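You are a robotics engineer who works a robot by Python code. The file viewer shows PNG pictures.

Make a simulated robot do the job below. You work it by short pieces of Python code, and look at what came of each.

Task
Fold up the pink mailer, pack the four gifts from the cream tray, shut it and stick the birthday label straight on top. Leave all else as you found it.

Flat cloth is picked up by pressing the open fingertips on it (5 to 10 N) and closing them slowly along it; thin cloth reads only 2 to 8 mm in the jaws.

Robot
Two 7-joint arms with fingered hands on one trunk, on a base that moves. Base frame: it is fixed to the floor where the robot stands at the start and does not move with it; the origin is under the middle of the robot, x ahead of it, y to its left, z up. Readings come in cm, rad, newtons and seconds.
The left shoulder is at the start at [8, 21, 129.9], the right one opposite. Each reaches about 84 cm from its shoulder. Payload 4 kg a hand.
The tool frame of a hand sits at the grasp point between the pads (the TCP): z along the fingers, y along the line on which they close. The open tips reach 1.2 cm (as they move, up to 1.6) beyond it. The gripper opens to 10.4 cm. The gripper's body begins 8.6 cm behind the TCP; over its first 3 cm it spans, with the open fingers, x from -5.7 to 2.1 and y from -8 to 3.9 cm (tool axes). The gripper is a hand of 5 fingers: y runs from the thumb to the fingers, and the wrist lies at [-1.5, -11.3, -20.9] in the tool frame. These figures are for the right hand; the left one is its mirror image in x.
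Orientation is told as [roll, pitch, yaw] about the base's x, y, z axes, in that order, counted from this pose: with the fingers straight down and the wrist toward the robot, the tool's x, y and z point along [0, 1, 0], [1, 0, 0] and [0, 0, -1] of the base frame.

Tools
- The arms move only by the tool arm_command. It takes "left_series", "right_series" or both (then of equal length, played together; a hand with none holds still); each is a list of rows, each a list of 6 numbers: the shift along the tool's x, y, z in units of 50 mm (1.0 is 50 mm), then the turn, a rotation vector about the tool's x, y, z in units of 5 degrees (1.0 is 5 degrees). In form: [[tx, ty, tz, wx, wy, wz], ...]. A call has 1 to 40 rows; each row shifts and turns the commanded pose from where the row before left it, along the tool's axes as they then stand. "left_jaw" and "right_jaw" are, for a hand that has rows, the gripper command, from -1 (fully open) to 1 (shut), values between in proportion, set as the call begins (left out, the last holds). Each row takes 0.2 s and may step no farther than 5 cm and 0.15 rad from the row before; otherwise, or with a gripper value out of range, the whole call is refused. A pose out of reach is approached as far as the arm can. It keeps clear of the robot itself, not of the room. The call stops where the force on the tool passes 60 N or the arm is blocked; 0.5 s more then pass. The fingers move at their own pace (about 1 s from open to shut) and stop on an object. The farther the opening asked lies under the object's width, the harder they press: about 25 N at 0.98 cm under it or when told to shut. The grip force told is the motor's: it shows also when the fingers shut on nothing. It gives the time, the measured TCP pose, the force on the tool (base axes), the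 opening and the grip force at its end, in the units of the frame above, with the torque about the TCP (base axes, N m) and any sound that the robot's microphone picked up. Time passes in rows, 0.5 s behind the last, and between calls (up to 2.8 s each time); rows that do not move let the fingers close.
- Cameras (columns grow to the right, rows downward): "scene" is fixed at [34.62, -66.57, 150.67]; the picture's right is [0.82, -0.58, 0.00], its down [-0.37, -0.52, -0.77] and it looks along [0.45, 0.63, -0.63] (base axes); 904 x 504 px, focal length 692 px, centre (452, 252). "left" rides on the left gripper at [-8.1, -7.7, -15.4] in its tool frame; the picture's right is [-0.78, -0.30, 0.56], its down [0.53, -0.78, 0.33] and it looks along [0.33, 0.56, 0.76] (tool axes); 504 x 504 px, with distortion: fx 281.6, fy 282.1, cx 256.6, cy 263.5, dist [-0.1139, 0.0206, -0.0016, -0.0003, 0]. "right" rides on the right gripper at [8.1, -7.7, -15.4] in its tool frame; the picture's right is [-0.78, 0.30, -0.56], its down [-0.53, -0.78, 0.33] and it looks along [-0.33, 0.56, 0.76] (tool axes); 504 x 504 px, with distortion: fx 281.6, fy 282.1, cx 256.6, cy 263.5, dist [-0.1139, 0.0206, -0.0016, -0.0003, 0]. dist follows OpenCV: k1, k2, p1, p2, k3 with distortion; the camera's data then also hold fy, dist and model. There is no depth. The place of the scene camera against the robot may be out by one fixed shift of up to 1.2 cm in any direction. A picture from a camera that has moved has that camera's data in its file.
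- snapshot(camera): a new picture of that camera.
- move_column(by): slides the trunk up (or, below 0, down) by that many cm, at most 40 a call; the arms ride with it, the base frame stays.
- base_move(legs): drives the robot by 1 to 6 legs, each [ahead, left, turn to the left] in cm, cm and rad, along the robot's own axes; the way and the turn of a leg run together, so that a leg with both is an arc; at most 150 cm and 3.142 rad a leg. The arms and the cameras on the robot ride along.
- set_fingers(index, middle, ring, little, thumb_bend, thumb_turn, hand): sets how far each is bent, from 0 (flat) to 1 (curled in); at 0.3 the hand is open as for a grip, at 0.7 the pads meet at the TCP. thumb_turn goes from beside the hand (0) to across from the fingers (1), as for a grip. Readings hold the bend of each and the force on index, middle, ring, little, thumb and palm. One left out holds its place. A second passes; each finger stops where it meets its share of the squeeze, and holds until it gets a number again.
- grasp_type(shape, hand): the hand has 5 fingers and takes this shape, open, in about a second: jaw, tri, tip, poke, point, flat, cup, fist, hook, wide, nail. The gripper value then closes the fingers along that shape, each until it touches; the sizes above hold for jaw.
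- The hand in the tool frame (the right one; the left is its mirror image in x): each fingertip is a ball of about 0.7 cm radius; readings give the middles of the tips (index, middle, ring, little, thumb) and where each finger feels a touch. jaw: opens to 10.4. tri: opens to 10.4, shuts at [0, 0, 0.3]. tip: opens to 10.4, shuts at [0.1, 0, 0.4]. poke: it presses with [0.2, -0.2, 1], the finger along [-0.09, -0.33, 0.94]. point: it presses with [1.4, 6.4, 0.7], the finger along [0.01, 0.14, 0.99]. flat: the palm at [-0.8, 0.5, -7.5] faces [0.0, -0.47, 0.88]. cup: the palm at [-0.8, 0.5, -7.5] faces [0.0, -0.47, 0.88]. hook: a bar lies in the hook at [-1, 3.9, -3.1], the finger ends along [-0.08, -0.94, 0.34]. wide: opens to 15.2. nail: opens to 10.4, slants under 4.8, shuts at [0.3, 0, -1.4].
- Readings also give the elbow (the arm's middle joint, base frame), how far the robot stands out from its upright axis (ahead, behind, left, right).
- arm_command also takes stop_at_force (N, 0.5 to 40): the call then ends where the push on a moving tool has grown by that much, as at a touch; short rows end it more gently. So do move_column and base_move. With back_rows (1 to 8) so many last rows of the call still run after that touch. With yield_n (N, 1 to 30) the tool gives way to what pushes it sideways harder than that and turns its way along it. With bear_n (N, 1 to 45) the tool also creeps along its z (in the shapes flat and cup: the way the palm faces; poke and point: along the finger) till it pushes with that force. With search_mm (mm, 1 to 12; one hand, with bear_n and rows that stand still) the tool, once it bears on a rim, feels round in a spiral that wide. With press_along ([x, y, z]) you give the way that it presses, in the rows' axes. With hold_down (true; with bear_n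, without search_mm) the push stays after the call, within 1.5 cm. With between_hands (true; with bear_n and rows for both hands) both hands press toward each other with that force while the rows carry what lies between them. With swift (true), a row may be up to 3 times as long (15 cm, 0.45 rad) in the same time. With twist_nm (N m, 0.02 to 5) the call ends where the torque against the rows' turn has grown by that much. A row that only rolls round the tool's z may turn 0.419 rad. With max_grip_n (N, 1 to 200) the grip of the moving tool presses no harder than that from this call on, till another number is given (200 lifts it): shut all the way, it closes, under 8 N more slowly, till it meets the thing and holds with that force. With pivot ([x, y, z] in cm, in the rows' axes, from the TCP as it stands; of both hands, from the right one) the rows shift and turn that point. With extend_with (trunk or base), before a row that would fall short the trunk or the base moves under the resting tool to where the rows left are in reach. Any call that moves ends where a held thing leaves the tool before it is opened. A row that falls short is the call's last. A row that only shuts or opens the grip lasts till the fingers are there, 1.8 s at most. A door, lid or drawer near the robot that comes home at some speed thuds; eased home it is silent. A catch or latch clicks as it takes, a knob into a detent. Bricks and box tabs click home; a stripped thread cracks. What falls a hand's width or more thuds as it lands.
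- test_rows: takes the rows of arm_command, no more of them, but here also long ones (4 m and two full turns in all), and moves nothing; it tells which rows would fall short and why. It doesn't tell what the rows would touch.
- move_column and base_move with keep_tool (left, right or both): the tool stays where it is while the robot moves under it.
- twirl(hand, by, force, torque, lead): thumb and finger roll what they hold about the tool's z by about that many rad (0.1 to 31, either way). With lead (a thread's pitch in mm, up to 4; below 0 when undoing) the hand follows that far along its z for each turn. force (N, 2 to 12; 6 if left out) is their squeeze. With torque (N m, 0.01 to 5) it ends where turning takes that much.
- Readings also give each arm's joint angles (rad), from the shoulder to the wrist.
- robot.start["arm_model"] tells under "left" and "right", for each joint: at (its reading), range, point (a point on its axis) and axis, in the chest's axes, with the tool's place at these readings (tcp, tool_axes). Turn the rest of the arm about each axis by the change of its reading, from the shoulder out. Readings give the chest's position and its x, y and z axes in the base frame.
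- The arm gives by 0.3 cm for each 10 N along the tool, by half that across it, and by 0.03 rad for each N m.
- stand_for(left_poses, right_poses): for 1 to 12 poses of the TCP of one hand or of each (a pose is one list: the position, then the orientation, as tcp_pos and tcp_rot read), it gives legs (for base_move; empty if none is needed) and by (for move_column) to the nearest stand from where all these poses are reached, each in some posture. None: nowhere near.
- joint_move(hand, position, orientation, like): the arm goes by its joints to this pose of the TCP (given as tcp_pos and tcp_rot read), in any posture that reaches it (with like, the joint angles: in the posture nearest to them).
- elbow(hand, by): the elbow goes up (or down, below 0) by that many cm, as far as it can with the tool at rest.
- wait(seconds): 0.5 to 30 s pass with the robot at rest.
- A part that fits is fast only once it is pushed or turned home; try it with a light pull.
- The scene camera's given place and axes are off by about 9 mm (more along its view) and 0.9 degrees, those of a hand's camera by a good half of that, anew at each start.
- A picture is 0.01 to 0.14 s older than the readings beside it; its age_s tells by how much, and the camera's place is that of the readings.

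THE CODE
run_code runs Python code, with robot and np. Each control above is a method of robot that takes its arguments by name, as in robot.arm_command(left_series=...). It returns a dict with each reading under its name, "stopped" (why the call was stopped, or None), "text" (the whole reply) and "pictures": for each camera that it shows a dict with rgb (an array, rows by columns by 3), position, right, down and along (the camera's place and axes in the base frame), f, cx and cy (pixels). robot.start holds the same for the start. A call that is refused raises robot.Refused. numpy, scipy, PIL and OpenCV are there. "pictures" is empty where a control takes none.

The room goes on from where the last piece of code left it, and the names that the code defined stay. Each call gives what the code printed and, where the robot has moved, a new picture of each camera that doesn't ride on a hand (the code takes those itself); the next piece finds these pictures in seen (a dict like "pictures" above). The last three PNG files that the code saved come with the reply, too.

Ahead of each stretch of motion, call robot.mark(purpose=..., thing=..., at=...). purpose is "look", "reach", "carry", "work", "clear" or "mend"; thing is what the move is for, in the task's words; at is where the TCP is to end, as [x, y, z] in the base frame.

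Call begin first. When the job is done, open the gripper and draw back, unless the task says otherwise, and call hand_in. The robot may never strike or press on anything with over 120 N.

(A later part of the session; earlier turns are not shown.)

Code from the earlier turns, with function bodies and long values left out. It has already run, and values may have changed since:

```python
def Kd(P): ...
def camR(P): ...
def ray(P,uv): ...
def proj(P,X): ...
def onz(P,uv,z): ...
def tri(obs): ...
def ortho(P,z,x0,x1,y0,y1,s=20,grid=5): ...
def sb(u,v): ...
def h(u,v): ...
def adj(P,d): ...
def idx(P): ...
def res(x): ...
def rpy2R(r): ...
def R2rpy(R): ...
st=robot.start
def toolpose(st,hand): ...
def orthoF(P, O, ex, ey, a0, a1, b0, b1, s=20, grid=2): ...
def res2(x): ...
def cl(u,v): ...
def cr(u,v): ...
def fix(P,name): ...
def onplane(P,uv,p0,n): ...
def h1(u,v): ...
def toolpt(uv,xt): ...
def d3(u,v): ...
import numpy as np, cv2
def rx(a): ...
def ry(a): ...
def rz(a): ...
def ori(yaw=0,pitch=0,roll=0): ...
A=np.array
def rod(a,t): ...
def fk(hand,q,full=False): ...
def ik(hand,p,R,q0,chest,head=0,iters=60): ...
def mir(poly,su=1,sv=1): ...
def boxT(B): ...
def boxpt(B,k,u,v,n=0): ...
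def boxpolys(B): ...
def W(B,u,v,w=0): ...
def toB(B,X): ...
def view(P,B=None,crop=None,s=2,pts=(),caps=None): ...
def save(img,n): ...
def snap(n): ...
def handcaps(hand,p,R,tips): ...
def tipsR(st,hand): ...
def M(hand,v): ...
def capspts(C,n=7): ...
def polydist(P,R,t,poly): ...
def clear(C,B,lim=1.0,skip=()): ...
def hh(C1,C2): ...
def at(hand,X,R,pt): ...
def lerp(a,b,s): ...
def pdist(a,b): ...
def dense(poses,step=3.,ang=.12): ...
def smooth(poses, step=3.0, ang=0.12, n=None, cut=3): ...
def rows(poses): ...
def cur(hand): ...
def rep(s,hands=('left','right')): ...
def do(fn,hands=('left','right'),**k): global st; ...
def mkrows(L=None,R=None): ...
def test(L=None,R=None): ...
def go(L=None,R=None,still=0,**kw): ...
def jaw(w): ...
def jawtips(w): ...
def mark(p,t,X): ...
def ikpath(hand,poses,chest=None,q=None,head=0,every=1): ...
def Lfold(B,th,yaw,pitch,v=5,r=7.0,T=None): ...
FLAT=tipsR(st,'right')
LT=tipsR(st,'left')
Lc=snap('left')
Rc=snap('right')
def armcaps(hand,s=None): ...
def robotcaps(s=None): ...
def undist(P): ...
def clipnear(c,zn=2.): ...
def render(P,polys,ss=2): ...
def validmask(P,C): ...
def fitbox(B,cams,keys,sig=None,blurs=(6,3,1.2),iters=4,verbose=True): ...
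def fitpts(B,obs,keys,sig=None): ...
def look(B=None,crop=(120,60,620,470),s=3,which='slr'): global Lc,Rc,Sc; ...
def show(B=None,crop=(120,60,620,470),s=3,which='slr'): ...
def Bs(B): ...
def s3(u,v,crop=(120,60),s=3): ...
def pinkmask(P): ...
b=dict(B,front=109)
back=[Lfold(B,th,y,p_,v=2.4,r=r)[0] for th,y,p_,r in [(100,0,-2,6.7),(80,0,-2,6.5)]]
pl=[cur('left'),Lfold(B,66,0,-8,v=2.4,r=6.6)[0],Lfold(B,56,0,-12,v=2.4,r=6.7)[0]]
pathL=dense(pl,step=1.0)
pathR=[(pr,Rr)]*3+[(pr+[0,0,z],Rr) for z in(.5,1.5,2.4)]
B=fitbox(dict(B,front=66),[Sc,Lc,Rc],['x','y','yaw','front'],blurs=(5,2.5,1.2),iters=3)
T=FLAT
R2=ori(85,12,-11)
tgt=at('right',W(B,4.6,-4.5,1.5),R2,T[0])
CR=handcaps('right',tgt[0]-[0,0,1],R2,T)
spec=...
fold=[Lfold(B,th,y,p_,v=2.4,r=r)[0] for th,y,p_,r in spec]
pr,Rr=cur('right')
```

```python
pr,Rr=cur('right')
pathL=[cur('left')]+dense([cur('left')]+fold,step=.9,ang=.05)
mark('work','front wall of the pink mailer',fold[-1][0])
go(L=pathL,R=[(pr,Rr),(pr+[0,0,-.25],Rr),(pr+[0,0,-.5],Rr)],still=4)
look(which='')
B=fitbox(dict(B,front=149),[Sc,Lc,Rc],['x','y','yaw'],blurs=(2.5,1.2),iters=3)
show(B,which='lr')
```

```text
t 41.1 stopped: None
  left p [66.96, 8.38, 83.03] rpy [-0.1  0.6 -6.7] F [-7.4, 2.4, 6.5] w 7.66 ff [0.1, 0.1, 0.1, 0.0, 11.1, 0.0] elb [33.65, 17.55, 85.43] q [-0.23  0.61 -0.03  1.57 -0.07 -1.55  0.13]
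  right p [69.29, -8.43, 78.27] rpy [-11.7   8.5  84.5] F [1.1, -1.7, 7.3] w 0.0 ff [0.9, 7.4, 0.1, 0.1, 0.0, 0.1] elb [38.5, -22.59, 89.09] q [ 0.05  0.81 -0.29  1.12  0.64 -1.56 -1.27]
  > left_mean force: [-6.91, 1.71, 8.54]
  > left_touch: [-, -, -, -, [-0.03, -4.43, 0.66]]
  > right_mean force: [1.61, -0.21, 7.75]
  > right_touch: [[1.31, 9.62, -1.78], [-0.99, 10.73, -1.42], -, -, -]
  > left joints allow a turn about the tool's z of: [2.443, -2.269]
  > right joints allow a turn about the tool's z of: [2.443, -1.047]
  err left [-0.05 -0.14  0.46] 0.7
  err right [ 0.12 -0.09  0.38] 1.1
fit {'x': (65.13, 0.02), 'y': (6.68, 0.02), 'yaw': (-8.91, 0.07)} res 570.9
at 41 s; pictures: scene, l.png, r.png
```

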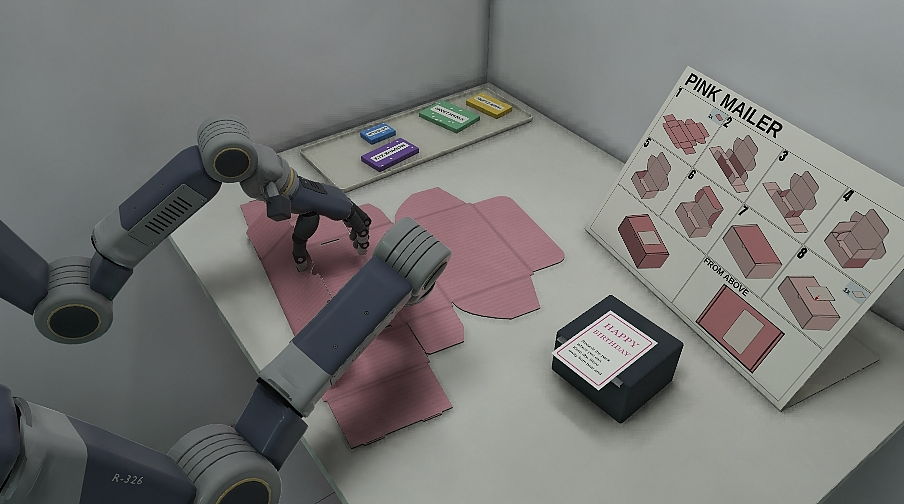

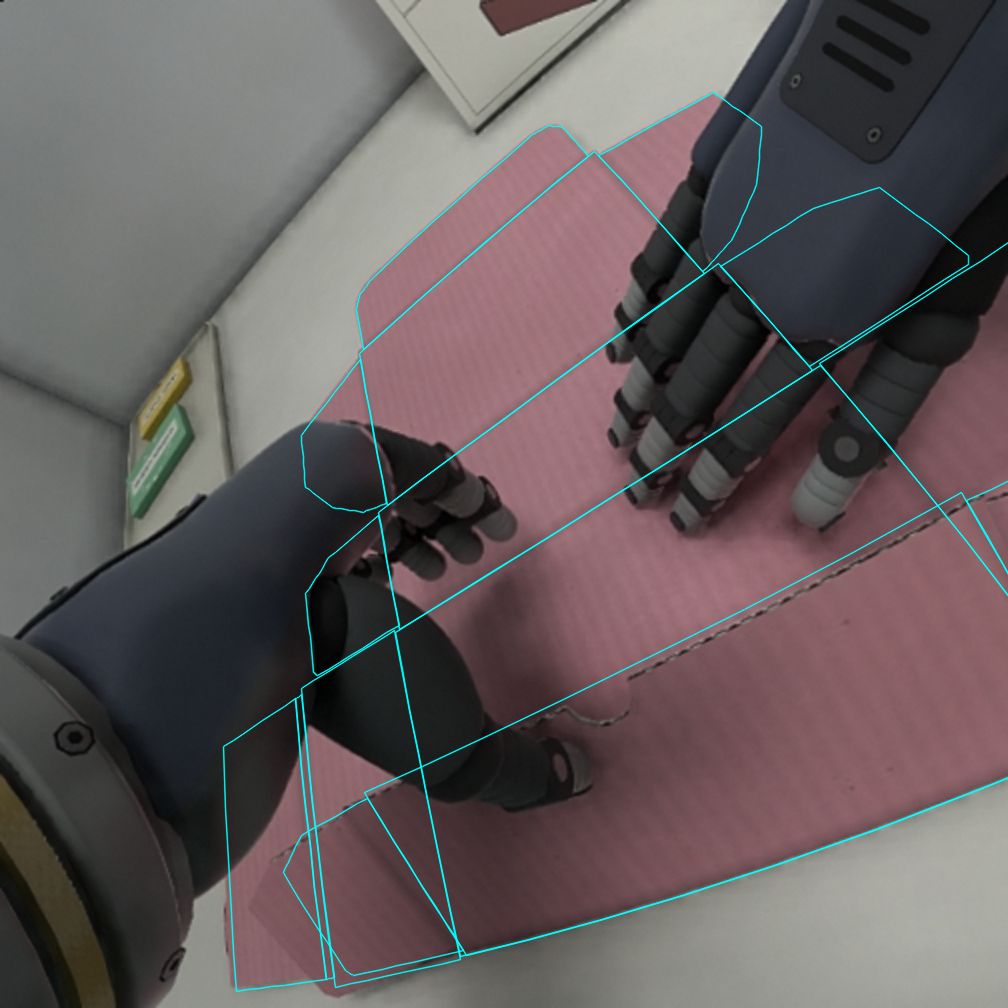

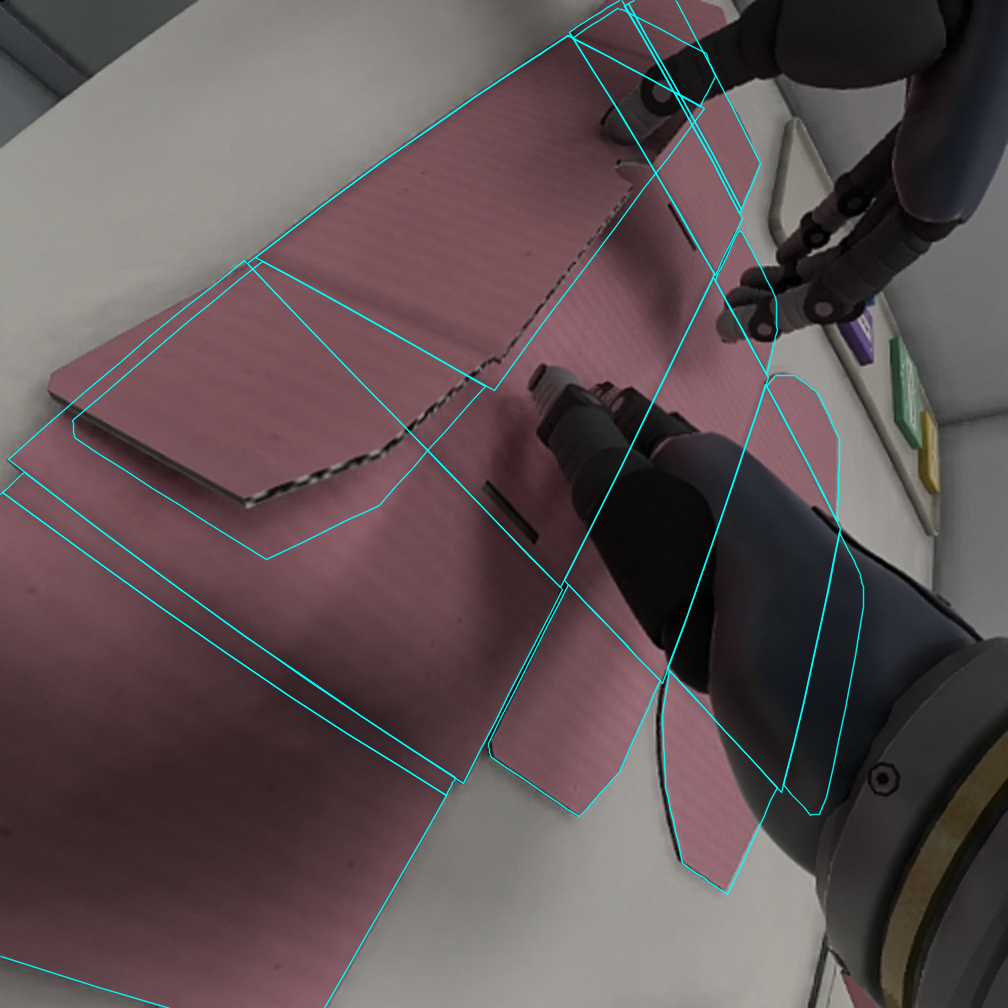

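```python
b=fitpts(B,[(Rc,('front',-15.15,-11.15,-.12),h(500,360)),(Rc,('eFR',-13.3,-18.1,-.12),h(247,501)),(Lc,('front',-15.15,-1,-.12),h(629,680))],['front','eFR'])
back=[Lfold(B,th,y,p_,v=2.4,r=6.6)[0] for th,y,p_ in [(135,2,0),(120,1,-2),(105,0,-4),(90,0,-7),(75,0,-10),(66,0,-12)]]
go(L=dense([fold[-1]]+back,step=1.2,ang=.05),still=2)
look(which='')
B=fitbox(dict(B,front=75),[Sc,Lc,Rc],['x','y','yaw'],blurs=(2.5,1.2),iters=3)
show(B)
```

```text
fit {'front': 142.06, 'eFR': -11.05} res [-0.1  1.2 -1.9  0.4 -0.5  0.4]
t 44.2 stopped: None
  left p [59.05, 10.11, 84.96] rpy [  0.2 -11.9  -8.8] F [-0.5, 0.2, 0.3] w 7.45 ff [0.0, 0.0, 0.0, 0.0, 0.1, 0.0] elb [23.82, 19.85, 81.48] q [-0.22  0.26 -0.05  2.05 -0.08 -1.46  0.09]
  > left_mean force: [0.02, -0.19, 0.04]
  > right_mean force: [2.06, -1.12, 7.73]
  > right_touch: [-, [-0.99, 10.67, -1.49], -, -, -]
  > left joints allow a turn about the tool's z of: [3.84, -3.491]
  err left [ 0.09  0.08 -0.11] 0.2
fit {'x': (65.64, 0.02), 'y': (6.71, 0.02), 'yaw': (-10.8, 0.07)} res 726.3
at 44 s; pictures: scene, s.png, l.png, r.png
```

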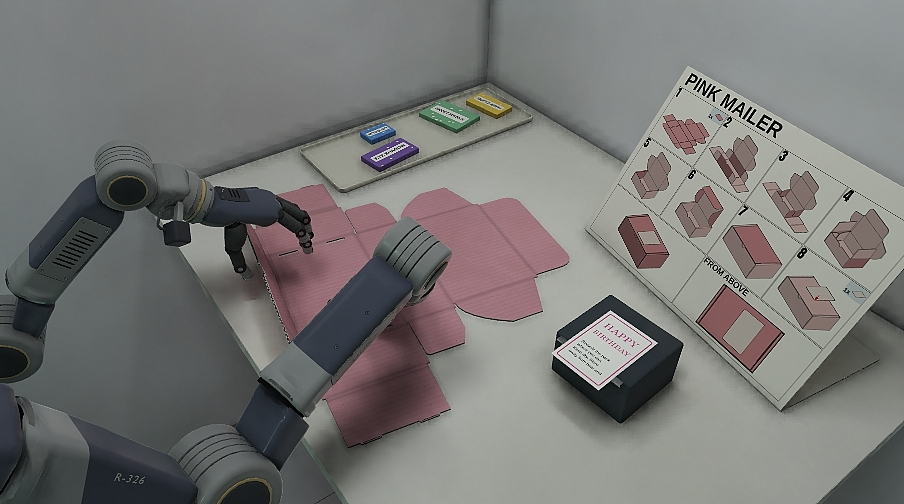

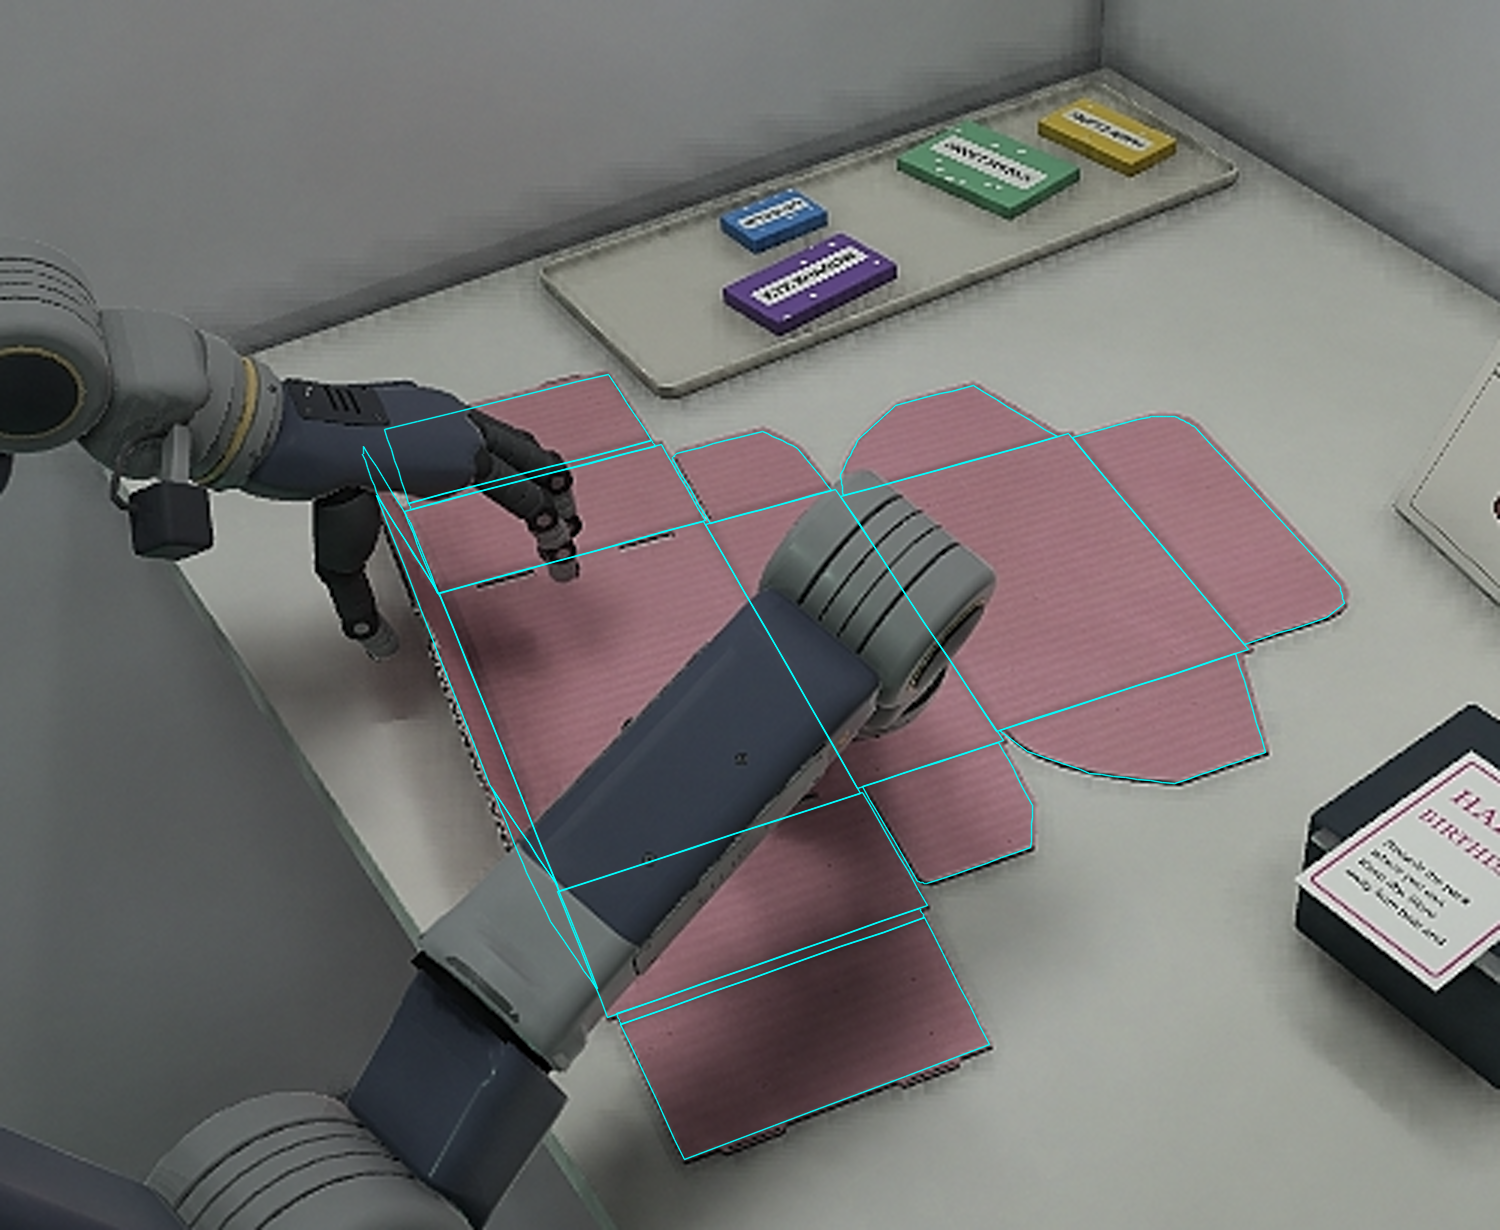

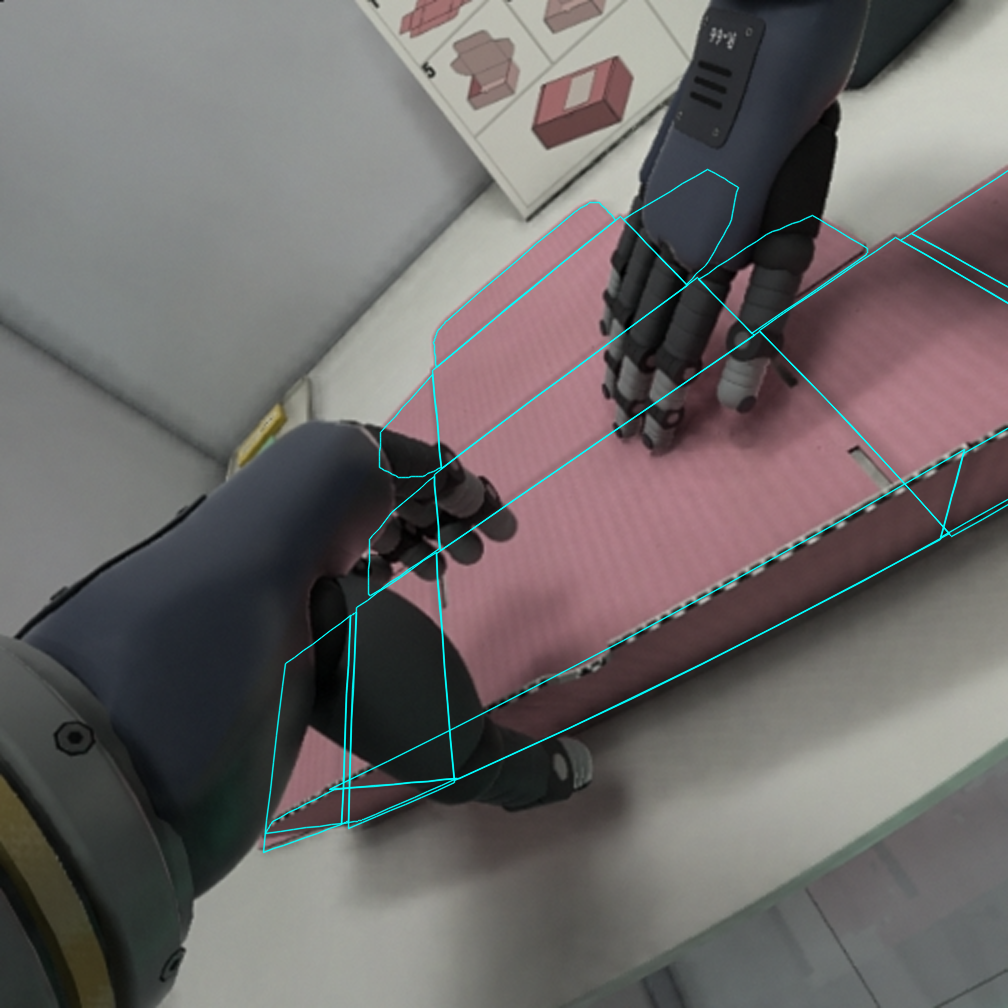

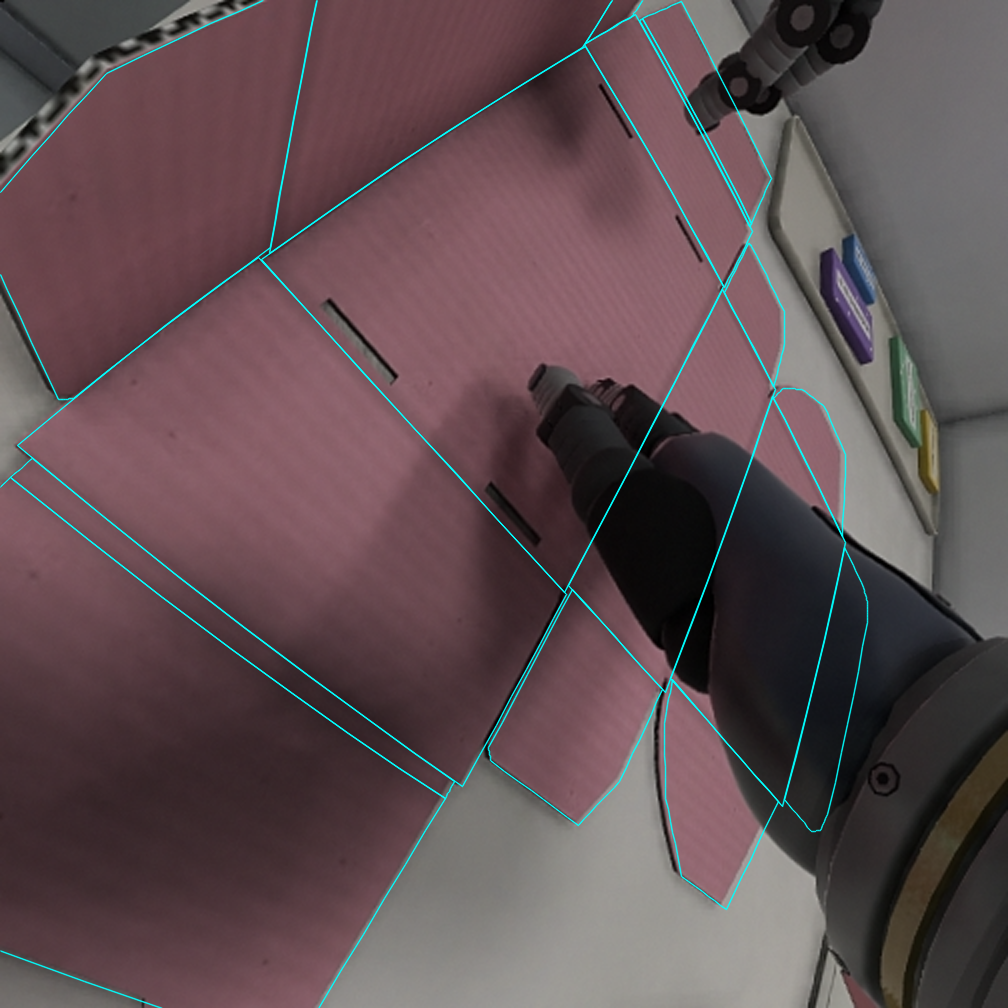

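```python
B=fitpts(B,[(Lc,('front',-15.15,-1,0),h(609,647)),(Rc,('eFR',-14.55,-15.7,.12),h(107,72))],['front'])
Rp=ori(B['yaw'],B['front']-90)
Pp=boxpt(B,'front',-7.4-4.9,0)
print(Pp,hh(handcaps('left',Pp,Rp,jawtips(4)),handcaps('right',*cur('right'),FLAT)),clear(handcaps('left',Pp,Rp,jawtips(4)),B,1.5))
mark('reach','front wall of the pink mailer',Pp)
go(L=smooth([cur('left'),(Pp,Rp)],step=1.6),left_jaw=jaw(4))
go(L=[cur('left')]*2,left_jaw=1,max_grip_n=18)
print(st['left_fingertips'],st['left_finger_force'])
look(B,which='l')
```

```text
fit {'front': 74.26} res [-1.   2.6  0.2  1.4]
[57.06  8.35 82.87] (9.1, 'idx2', 'thumb3') []
t 45.7 stopped: None
  left p [56.95, 8.36, 82.81] rpy [ -0.2 -15.9 -11. ] F [-0.2, 0.1, -0.5] w 4.08 ff [0.0, 0.0, 0.0, 0.0, 0.1, 0.0] elb [18.55, 20.78, 80.92] q [-0.26  0.08 -0.09  2.1  -0.12 -1.27  0.13]
  > right_touch: [[1.28, 9.69, -1.77], [-1.03, 10.67, -1.49], -, -, -]
  > left joints allow a turn about the tool's z of: [4.189, -3.665]
  err left [-0.11  0.01 -0.06] 0.4
t 48.8 stopped: None
  left p [56.96, 8.38, 82.79] rpy [ -0.2 -15.6 -11.3] F [-1.3, -1.9, 0.1] w 0.0 ff [6.5, 4.9, 2.7, 1.8, 16.8, 0.0] elb [18.86, 20.91, 80.94] q [-0.25  0.08 -0.08  2.1  -0.11 -1.27  0.12]
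  > left_mean force: [-0.21, 0.08, 0.11]
  > left_touch: [[-0.54, -0.1, 0.3], [1.09, 0.03, 0.37], [2.85, -0.15, 0.06], [4.24, -0.19, -1.22], [0.03, -0.3, 0.19]]
  > right_mean force: [1.66, -0.82, 8.03]
  > right_touch: [[1.32, 9.65, -1.77], [-0.89, 10.67, -1.54], -, -, -]
  > left joints allow a turn about the tool's z of: [4.189, -3.665]
  err left [ 0.01  0.02 -0.02] 0.4
[[-0.51, 0.37, 0.3], [1.03, 0.34, 0.35], [2.83, 0.41, 0.03], [4.16, 0.33, -1.15], [-0.07, -0.81, 0.23]] 17.6
at 49 s; pictures: scene, l.png
```

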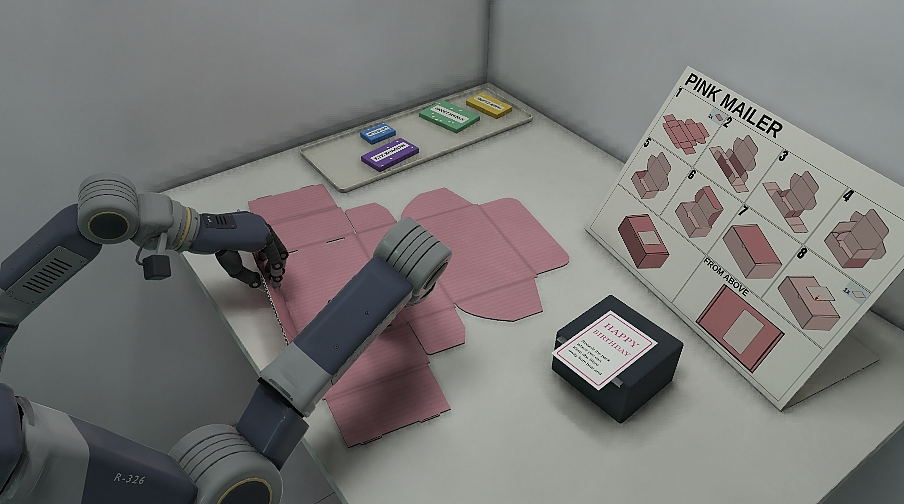

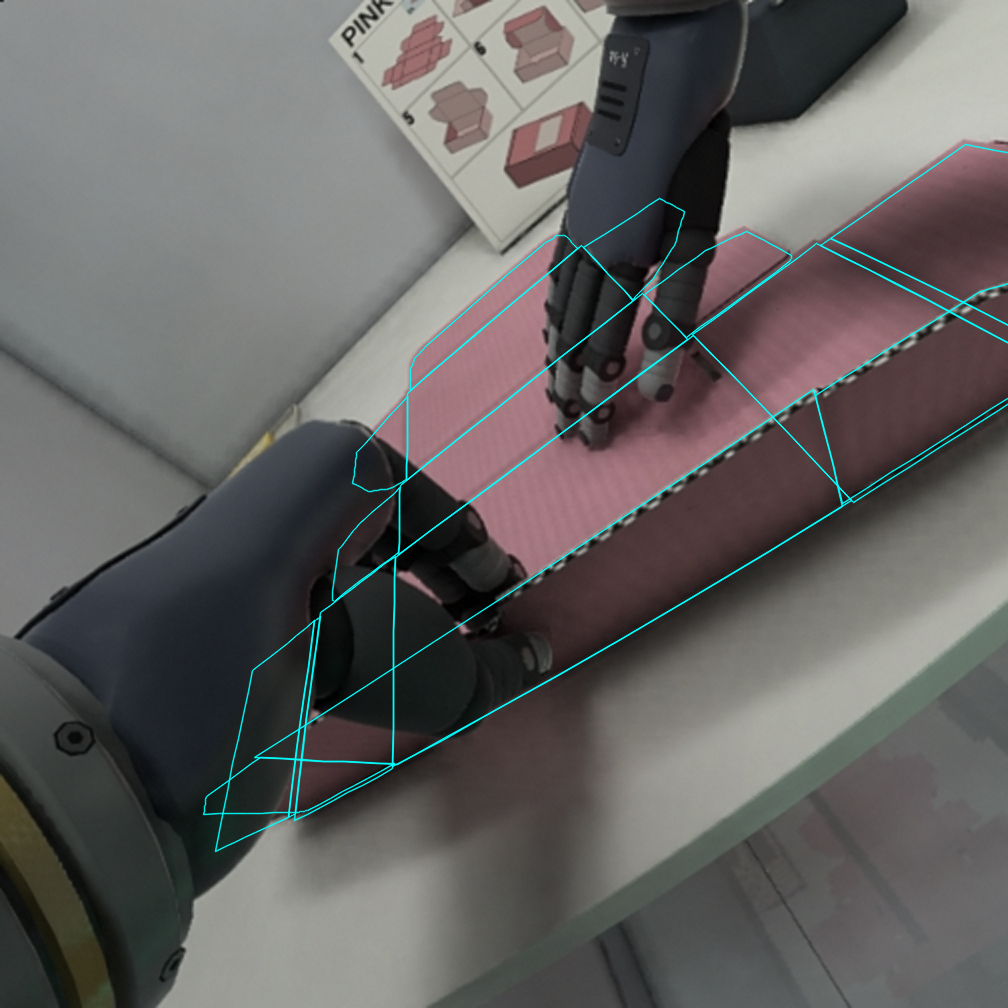

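```python
def placeB(B,hx,hy,hz,yaw,pitch,**k):
    b=dict(B,yaw=yaw,pitch=pitch,roll=0,x=0,y=0,z=0,**k); p=boxpt(b,'base',-7.4,0); b.update(x=hx-p[0],y=hy-p[1],z=hz-p[2]); return b
def attach(B,k,pose):
    R,t=boxT(B)[k]; return (R.T@(pose[0]-t),R.T@pose[1])
def follow(B,k,g):
    R,t=boxT(B)[k]; return (R@g[0]+t,R@g[1])
gL=attach(B,'front',cur('left')); print(boxpt(B,'base',-7.4,0))
Bl=placeB(B,52.5,4,78.15+11,-14,22,front=56,back=11,lid=4,tuck=1)
print([np.round(boxpt(Bl,*k),1) for k in[('base',7.4,0),('back',15.15,0),('tuck',36.6,0),('dR',26.5,-17.25),('eBR',13.3,-18.1),('oR',7.5,-19)]])
pathL=smooth([cur('left'),follow(placeB(B,56,6.5,82,-12,8,front=68),'front',gL),follow(Bl,'front',gL)],step=1.6,ang=.06)
def BW(B,u,v,z): 
    p=boxpt(B,'back',u,v); return A([p[0],p[1],z])
Rw=at('right',BW(Bl,12.6,-22,79.1),ori(78,-21),FLAT[0])
Ri=at('right',BW(Bl,12.6,-8.5,79.1),ori(78,-21),FLAT[0])
pr,Rr=cur('right')
pathR=smooth([(pr,Rr),(pr+[0,0,4],Rr),at('right',BW(Bl,13,-17,88),ori(80,-5,-4),FLAT[0]),(Rw[0]+[0,-1,4],Rw[1]),Rw],step=3,ang=.1,cut=2)
def dispclear(C):
    P,r,n=capspts(C); q=(P-[86.0,-29.9,0])@rz(4); d=np.linalg.norm(np.maximum(np.abs(np.c_[q[:,:2],P[:,2]-81.7])-[7.3,6.3,3.7],0),axis=1)-r; return round(float(d.min()),1),str(n[d.argmin()])
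for po in pathR+[Ri]:
    C=handcaps('right',*po,FLAT); print(clear(C,B,1),clear(C,Bl,1),dispclear(C))
test(L=pathL); test(R=pathR+dense([Rw,Ri])[1:])
ikpath('left',pathL,every=4);ikpath('right',pathR+[Ri],every=4)
```

```text
[58.37  8.1  78.15]
[array([65.8,  0.7, 83.6]), array([73.2, -1.2, 82.1]), array([93.9, -6.3, 79.6]), array([ 80. , -20.6,  80.7]), array([ 67.1, -18.3,  82.5]), array([ 61.3, -17.8,  83.6])]
[('base', 'mid3', -0.14), ('back', 'mid3', 0.64), ('table', 'mid3', 0.07)] [('base', 'thumb2', 0.68), ('back', 'thumb2', -1.08), ('lid', 'lit3', -0.7), ('table', 'mid3', 0.07)] (13.4, 'wrist')
[] [('base', 'thumb2', -0.13), ('back', 'thumb2', -0.98), ('lid', 'ring2', -0.06)] (14.0, 'wrist')
[] [('base', 'thumb3', 0.42), ('back', 'mid3', -0.75), ('lid', 'ring3', 0.82)] (14.7, 'wrist')
[] [('back', 'idx3', -0.0)] (13.5, 'wrist')
[] [('back', 'idx3', 0.82)] (12.7, 'wrist')
[] [] (11.3, 'palm')
[] [] (10.0, 'palm')
[] [] (9.0, 'lit1')
[] [] (7.4, 'lit3')
[] [] (6.0, 'lit3')
[] [] (5.4, 'lit3')
[] [] (5.9, 'lit3')
[] [] (6.3, 'lit3')
[('table', 'thumb1', 0.95)] [('table', 'thumb1', 0.95)] (6.3, 'lit3')
[('iR', 'idx3', 0.34), ('table', 'thumb1', 0.03)] [('table', 'thumb1', 0.03)] (6.3, 'lit3')
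[('eBR', 'mid3', 0.18), ('oR', 'idx3', 0.15), ('sR', 'thumb2', 0.48), ('iR', 'thumb1', -0.18), ('table', 'thumb1', 0.03)] [('back', 'mid2', 0.7), ('lid', 'mid2', 0.93), ('eBR', 'palm', -0.96), ('dR', 'lit1', -0.49), ('iR', 'cam', 0.88), ('table', 'thumb1', 0.03)] (5.9, 'palm')
TEST: every row is in reach
left fingertips at the last pose, as now bent (base frame): [[51.8, 3.5, 93.8], [52.2, 5.1, 93.7], [52.5, 6.8, 94.1], [52.5, 8.2, 95.3], [50.8, 4.3, 93.6]]
TEST: every row is in reach
right fingertips at the last pose, as now bent (base frame): [[68.4, -9.0, 78.8], [70.8, -8.3, 78.6], [72.9, -9.7, 78.8], [74.5, -12.6, 79.3], [64.8, -12.7, 79.6]]
0 e 0.0 q [-0.25  0.09 -0.08  2.09 -0.1  -1.27  0.12] elb [19. 21. 81.] wr [ 41.  13. 100.]
4 e 0.0 q [-0.3   0.19 -0.12  2.18 -0.13 -1.5   0.15] elb [22. 20. 81.] wr [ 39.  12. 104.]
8 e 0.0 q [-0.38  0.36 -0.13  2.25 -0.16 -1.77  0.17] elb [27. 18. 82.] wr [ 38.  10. 109.]
11 e 0.0 q [-0.46  0.48 -0.08  2.27 -0.19 -1.91  0.16] elb [29. 16. 84.] wr [ 37.  10. 112.]
0 e 0.01 q [ 0.05  0.81 -0.29  1.1   0.63 -1.55 -1.27] elb [ 39. -23.  89.] wr [ 66. -16. 100.]
4 e 0.0 q [ 0.24  0.87 -0.31  1.17  0.8  -1.71 -1.27] elb [ 39. -27.  90.] wr [ 65. -24. 105.]
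8 e 0.0 q [ 0.52  0.93 -0.36  1.06  1.05 -1.8  -1.39] elb [ 38. -33.  92.] wr [ 65. -38. 105.]
12 e 0.01 q [ 0.63  0.91 -0.24  0.63  1.16 -1.79 -1.76] elb [ 36. -35.  91.] wr [ 63. -49.  92.]
15 e 0.01 q [ 0.29  0.78 -0.02  0.74  1.02 -1.6  -1.65] elb [ 37. -27.  88.] wr [ 66. -35.  89.]
at 49 s; pictures: scene
```

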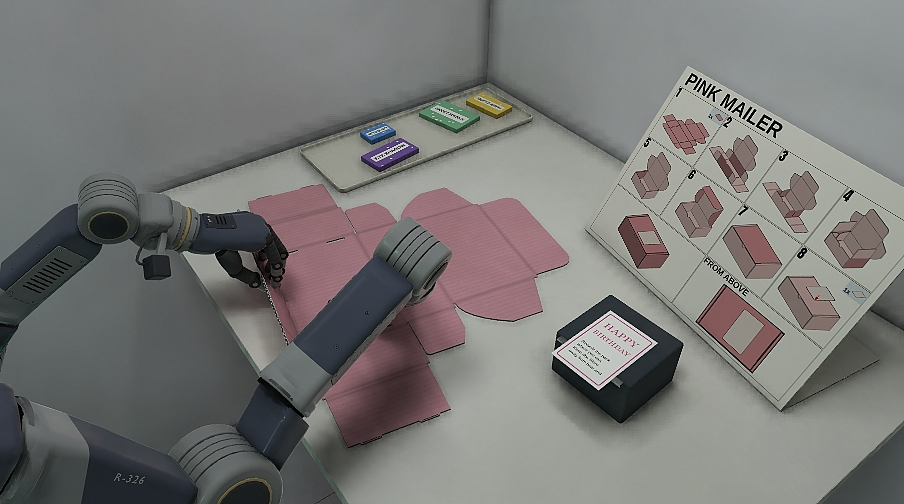

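```python
_hc=handcaps
def handcaps(hand,p,R,tips):
    C=_hc(hand,p,R,tips)
    if tips[4][0]>2.8:
        m=M(hand,[1,1,1]); t=A(tips[4]); a=A([2.0,-3.2,-10.3]); k1=a+(t-a)*.47+[.7,0,0]; k2=a+(t-a)*.8+[.5,0,0]
        C=[c for c in C if not c[0].startswith('thumb')]+[(n,p+R@(x*m),p+R@(y*m),r) for n,x,y,r in(('thumb1',a,k1,1.3),('thumb2',k1,k2,1.0),('thumb3',k2,t,.78))]
    return C
Rw=at('right',BW(Bl,13,-22.5,80.3),ori(78,-20),FLAT[0])
pathR=smooth([(pr,Rr),(pr+[0,0,4],Rr),at('right',BW(Bl,13,-17,87),ori(80,-5,-4),FLAT[0]),(Rw[0]+[0,-.5,3],Rw[1]),Rw],step=2.8,ang=.09,cut=2)
pathL=[cur('left')]*3+pathL
print(len(pathL),len(pathR))
mark('work','back wall of the pink mailer',Rw[0])
go(L=pathL,R=pathR,still=3)
look(which='')
Bl=fitbox(Bl,[Sc,Lc,Rc],['x','y','z','yaw','pitch','roll','back','lid','tuck'],sig={'z':2},blurs=(5,2.5,1.2),iters=3)
show(Bl)
```

```text
15 15
t 52.9 stopped: None
  left p [51.53, 4.0, 94.03] rpy [ -0.1 -12.3 -14.2] F [0.2, 0.1, 0.2] w 0.0 ff [11.4, 5.0, 0.8, 0.1, 17.3, 0.0] elb [29.92, 16.33, 83.45] q [-0.4   0.49 -0.18  2.27 -0.19 -1.93  0.2 ]
  right p [65.06, -31.07, 75.07] rpy [  0.2 -18.2  78.1] F [-0.3, 0.9, 0.1] w 0.0 ff [0.1, 0.1, 0.1, 0.0, 0.2, 0.0] elb [37.15, -32.69, 90.59] q [ 0.55  0.9  -0.01  0.62  0.93 -1.83 -1.8 ]
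  > left_mean force: [-0.11, -0.07, -0.42]
  > left_touch: [[-0.85, 0.23, 0.4], [1.05, -0.11, 0.36], [2.58, -0.37, -0.13], -, [-0.02, -0.24, 0.33]]
  > right_mean force: [0.02, -0.02, 0.07]
  > left joints allow a turn about the tool's z of: [4.189, -2.793]
  > right joints allow a turn about the tool's z of: [4.363, -0.524]
  err left [ 0.12 -0.29  0.16] 0.6
  err right [-0.07 -0.24  0.32] 1.8
fit {'x': (59.1, 0.04), 'y': (3.28, 0.05), 'z': (86.64, 0.04), 'yaw': (-4.55, 0.12), 'pitch': (21.34, 0.17), 'roll': (0.51, 0.09), 'back': (5.49, 0.56), 'lid': (8.2, 0.86), 'tuck': (-6.09, 1.24)} res 1694.6
at 53 s; pictures: scene, s.png, l.png, r.png
```

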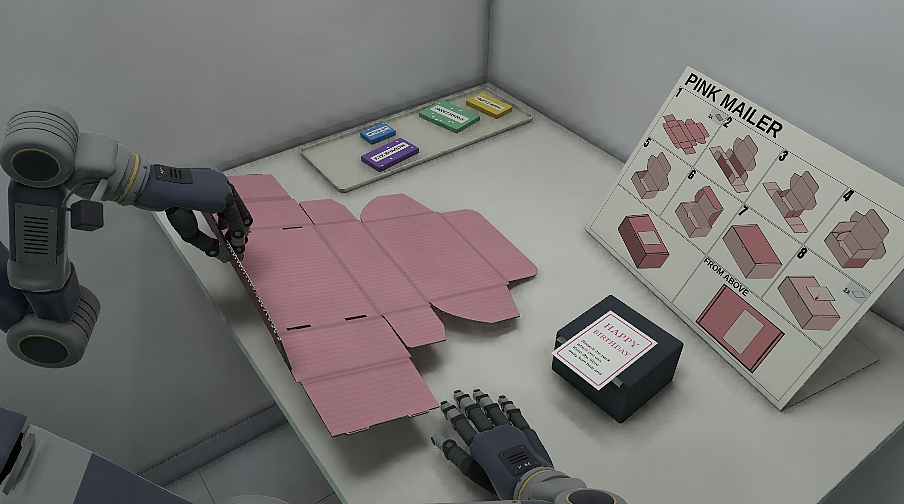

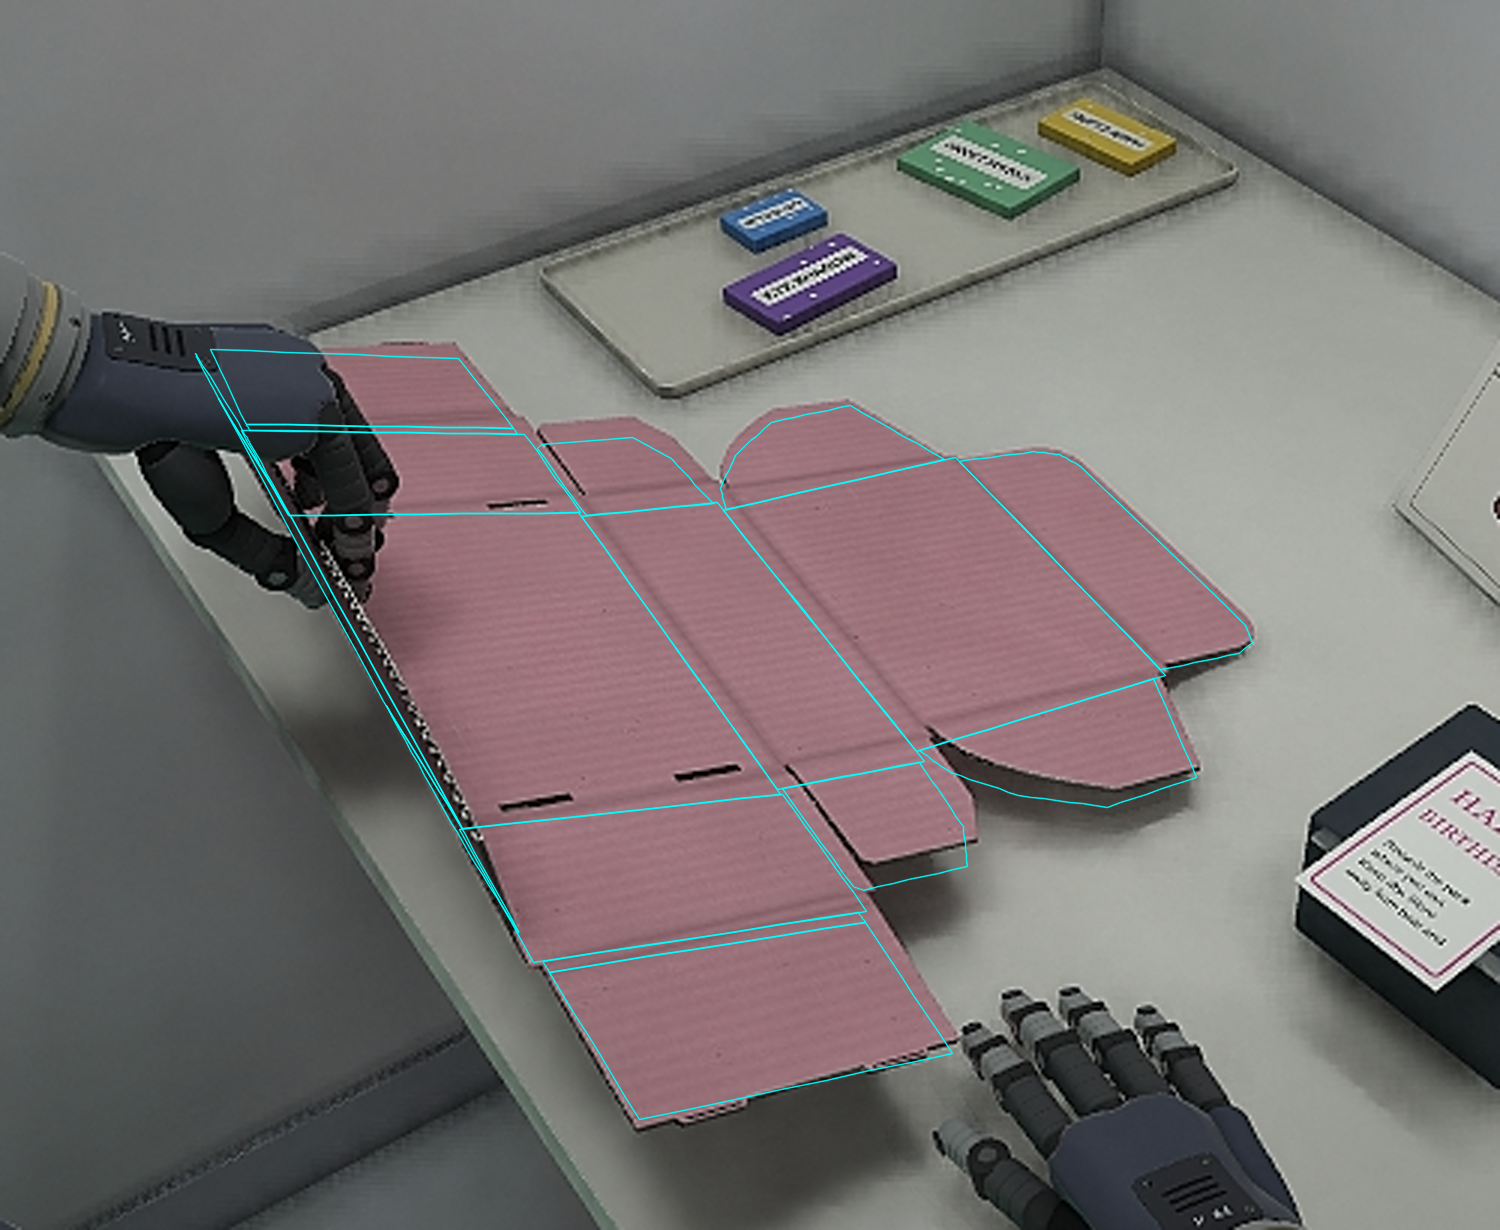

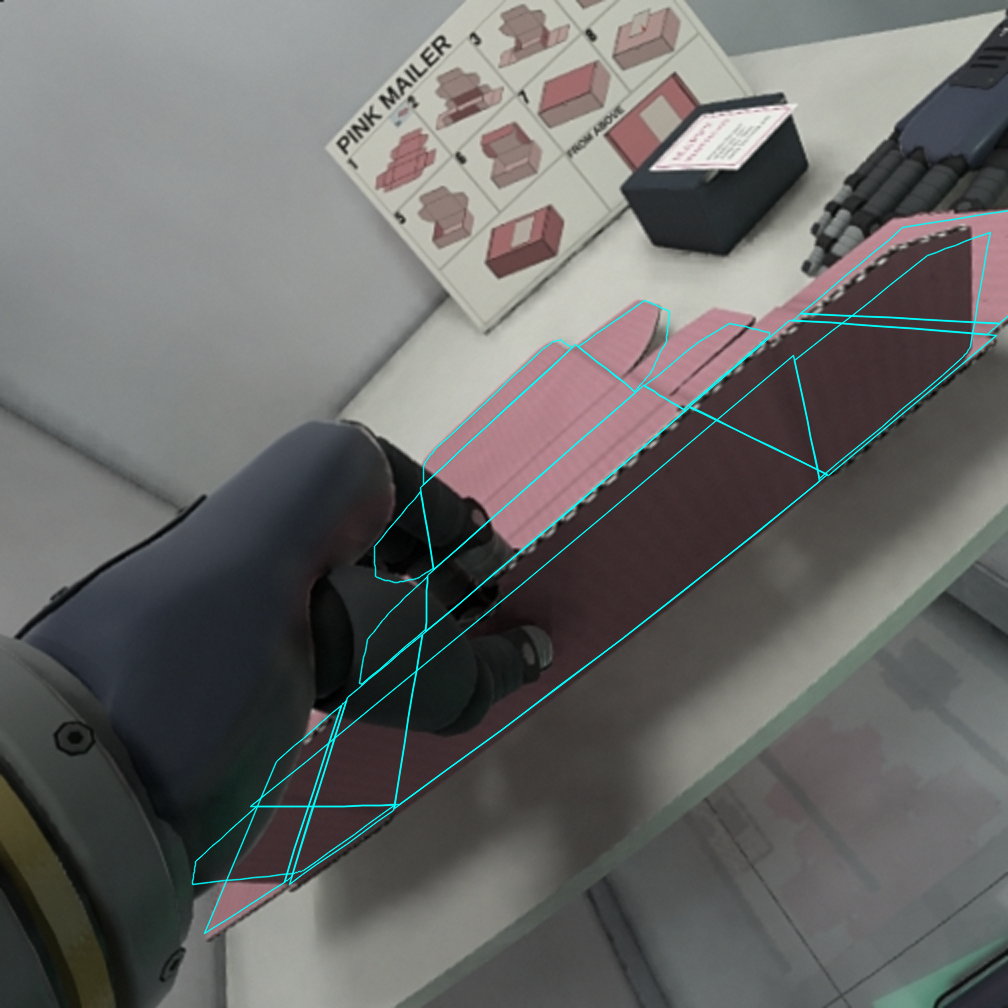

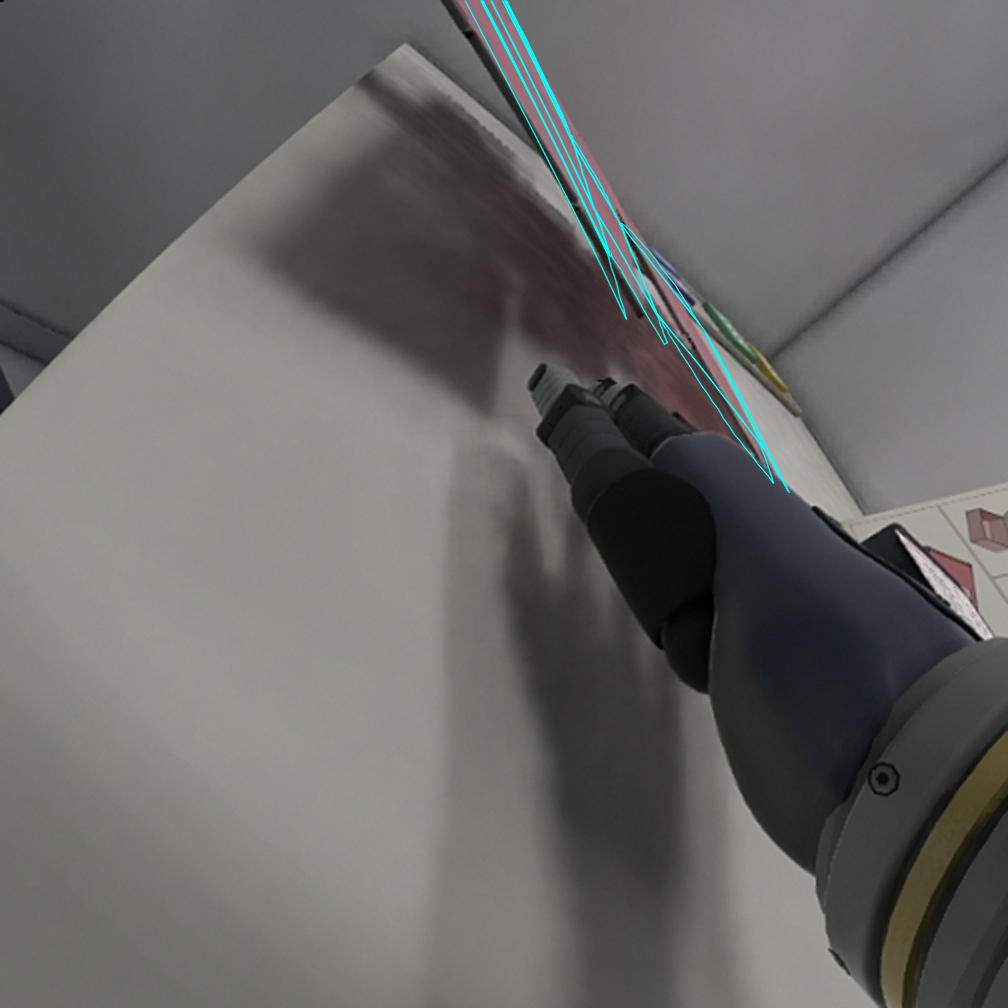

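```python
obs=[(Sc,('base',-3.9,-10.9),s3(536,802)),(Sc,('base',3.9,-10.9),s3(708,772)),(Sc,('base',3.9,10.9),s3(518,504)),(Sc,('iR',-6.8,-27.5),s3(636,1127)),(Sc,('iR',6.8,-27.5),s3(958,1040)),
(Sc,('iL',6.8,27.5),s3(457,343)),(Sc,('dR',26.5,-17.25),s3(1199,767)),(Sc,('dL',26.5,17.25),s3(850,400)),(Sc,('eBR',13.3,-18.1),s3(976,839)),(Sc,('eBL',13.3,18.1),s3(634,418)),(Sc,('lid',15.2,-10.6),s3(930,730)),(Sc,('lid',29.55,-10.2),s3(1166,664)),
(Lc,('eBR',13.3,-18.1),h(714,308)),(Lc,('dR',26.5,-17.25),h(642,298)),(Lc,('eFR',-13.3,-18.1),h(970,227)),(Lc,('base',-7.4,-11.3,-.1),h(824,477)),(Lc,('oL',-7.5,19.3),h(207,938))]
Bl=fitpts(Bl,obs,['x','y','z','yaw','pitch','roll','front','back','lid','oR','oL'],sig={'z':2}); Bl['tuck']=0
print([np.round(boxpt(Bl,*k),1) for k in[('base',-7.4,0),('base',7.4,0),('back',15.15,0),('tuck',36.6,0),('dR',26.5,-17.25),('eBR',13.3,-18.1),('iR',6.8,-27.5)]])
print(st['right_fingertips'])
show(Bl,which='s')
```

```text
fit {'x': 58.87, 'y': 3.63, 'z': 87.64, 'yaw': -3.28, 'pitch': 19.72, 'roll': 2.16, 'front': 63.04, 'back': 7.68, 'lid': -1.21, 'oR': -1.26, 'oL': 2.87} res [ -2.1  -1.5  -3.5   0.7  -4.2  -2.9  -0.6  -2.4  -4.    0.6  -4.6  -9.2  -4.7  -1.1  -4.9  -5.   -4.5   0.   -5.2  -5.   -5.7  -2.3  -5.4  -0.5   0.5   4.4
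  -3.    3.8   1.7  -5.1  -2.1   0.7  25.  -23.9]
[array([51.9,  4. , 90.1]), array([65.8,  3.2, 85.1]), array([73.4,  2.8, 83.5]), array([94.2,  1.5, 78.6]), array([ 83.2, -15.1,  80.3]), array([ 70.3, -15.2,  83.3]), array([ 63.2, -24.1,  84. ])]
[[1.19, 9.59, -2.47], [-1.12, 10.61, -1.92], [-3.29, 9.83, -2.4], [-5.46, 7.58, -3.76], [4.05, 5.69, -4.71]]
at 53 s; pictures: s.png
```

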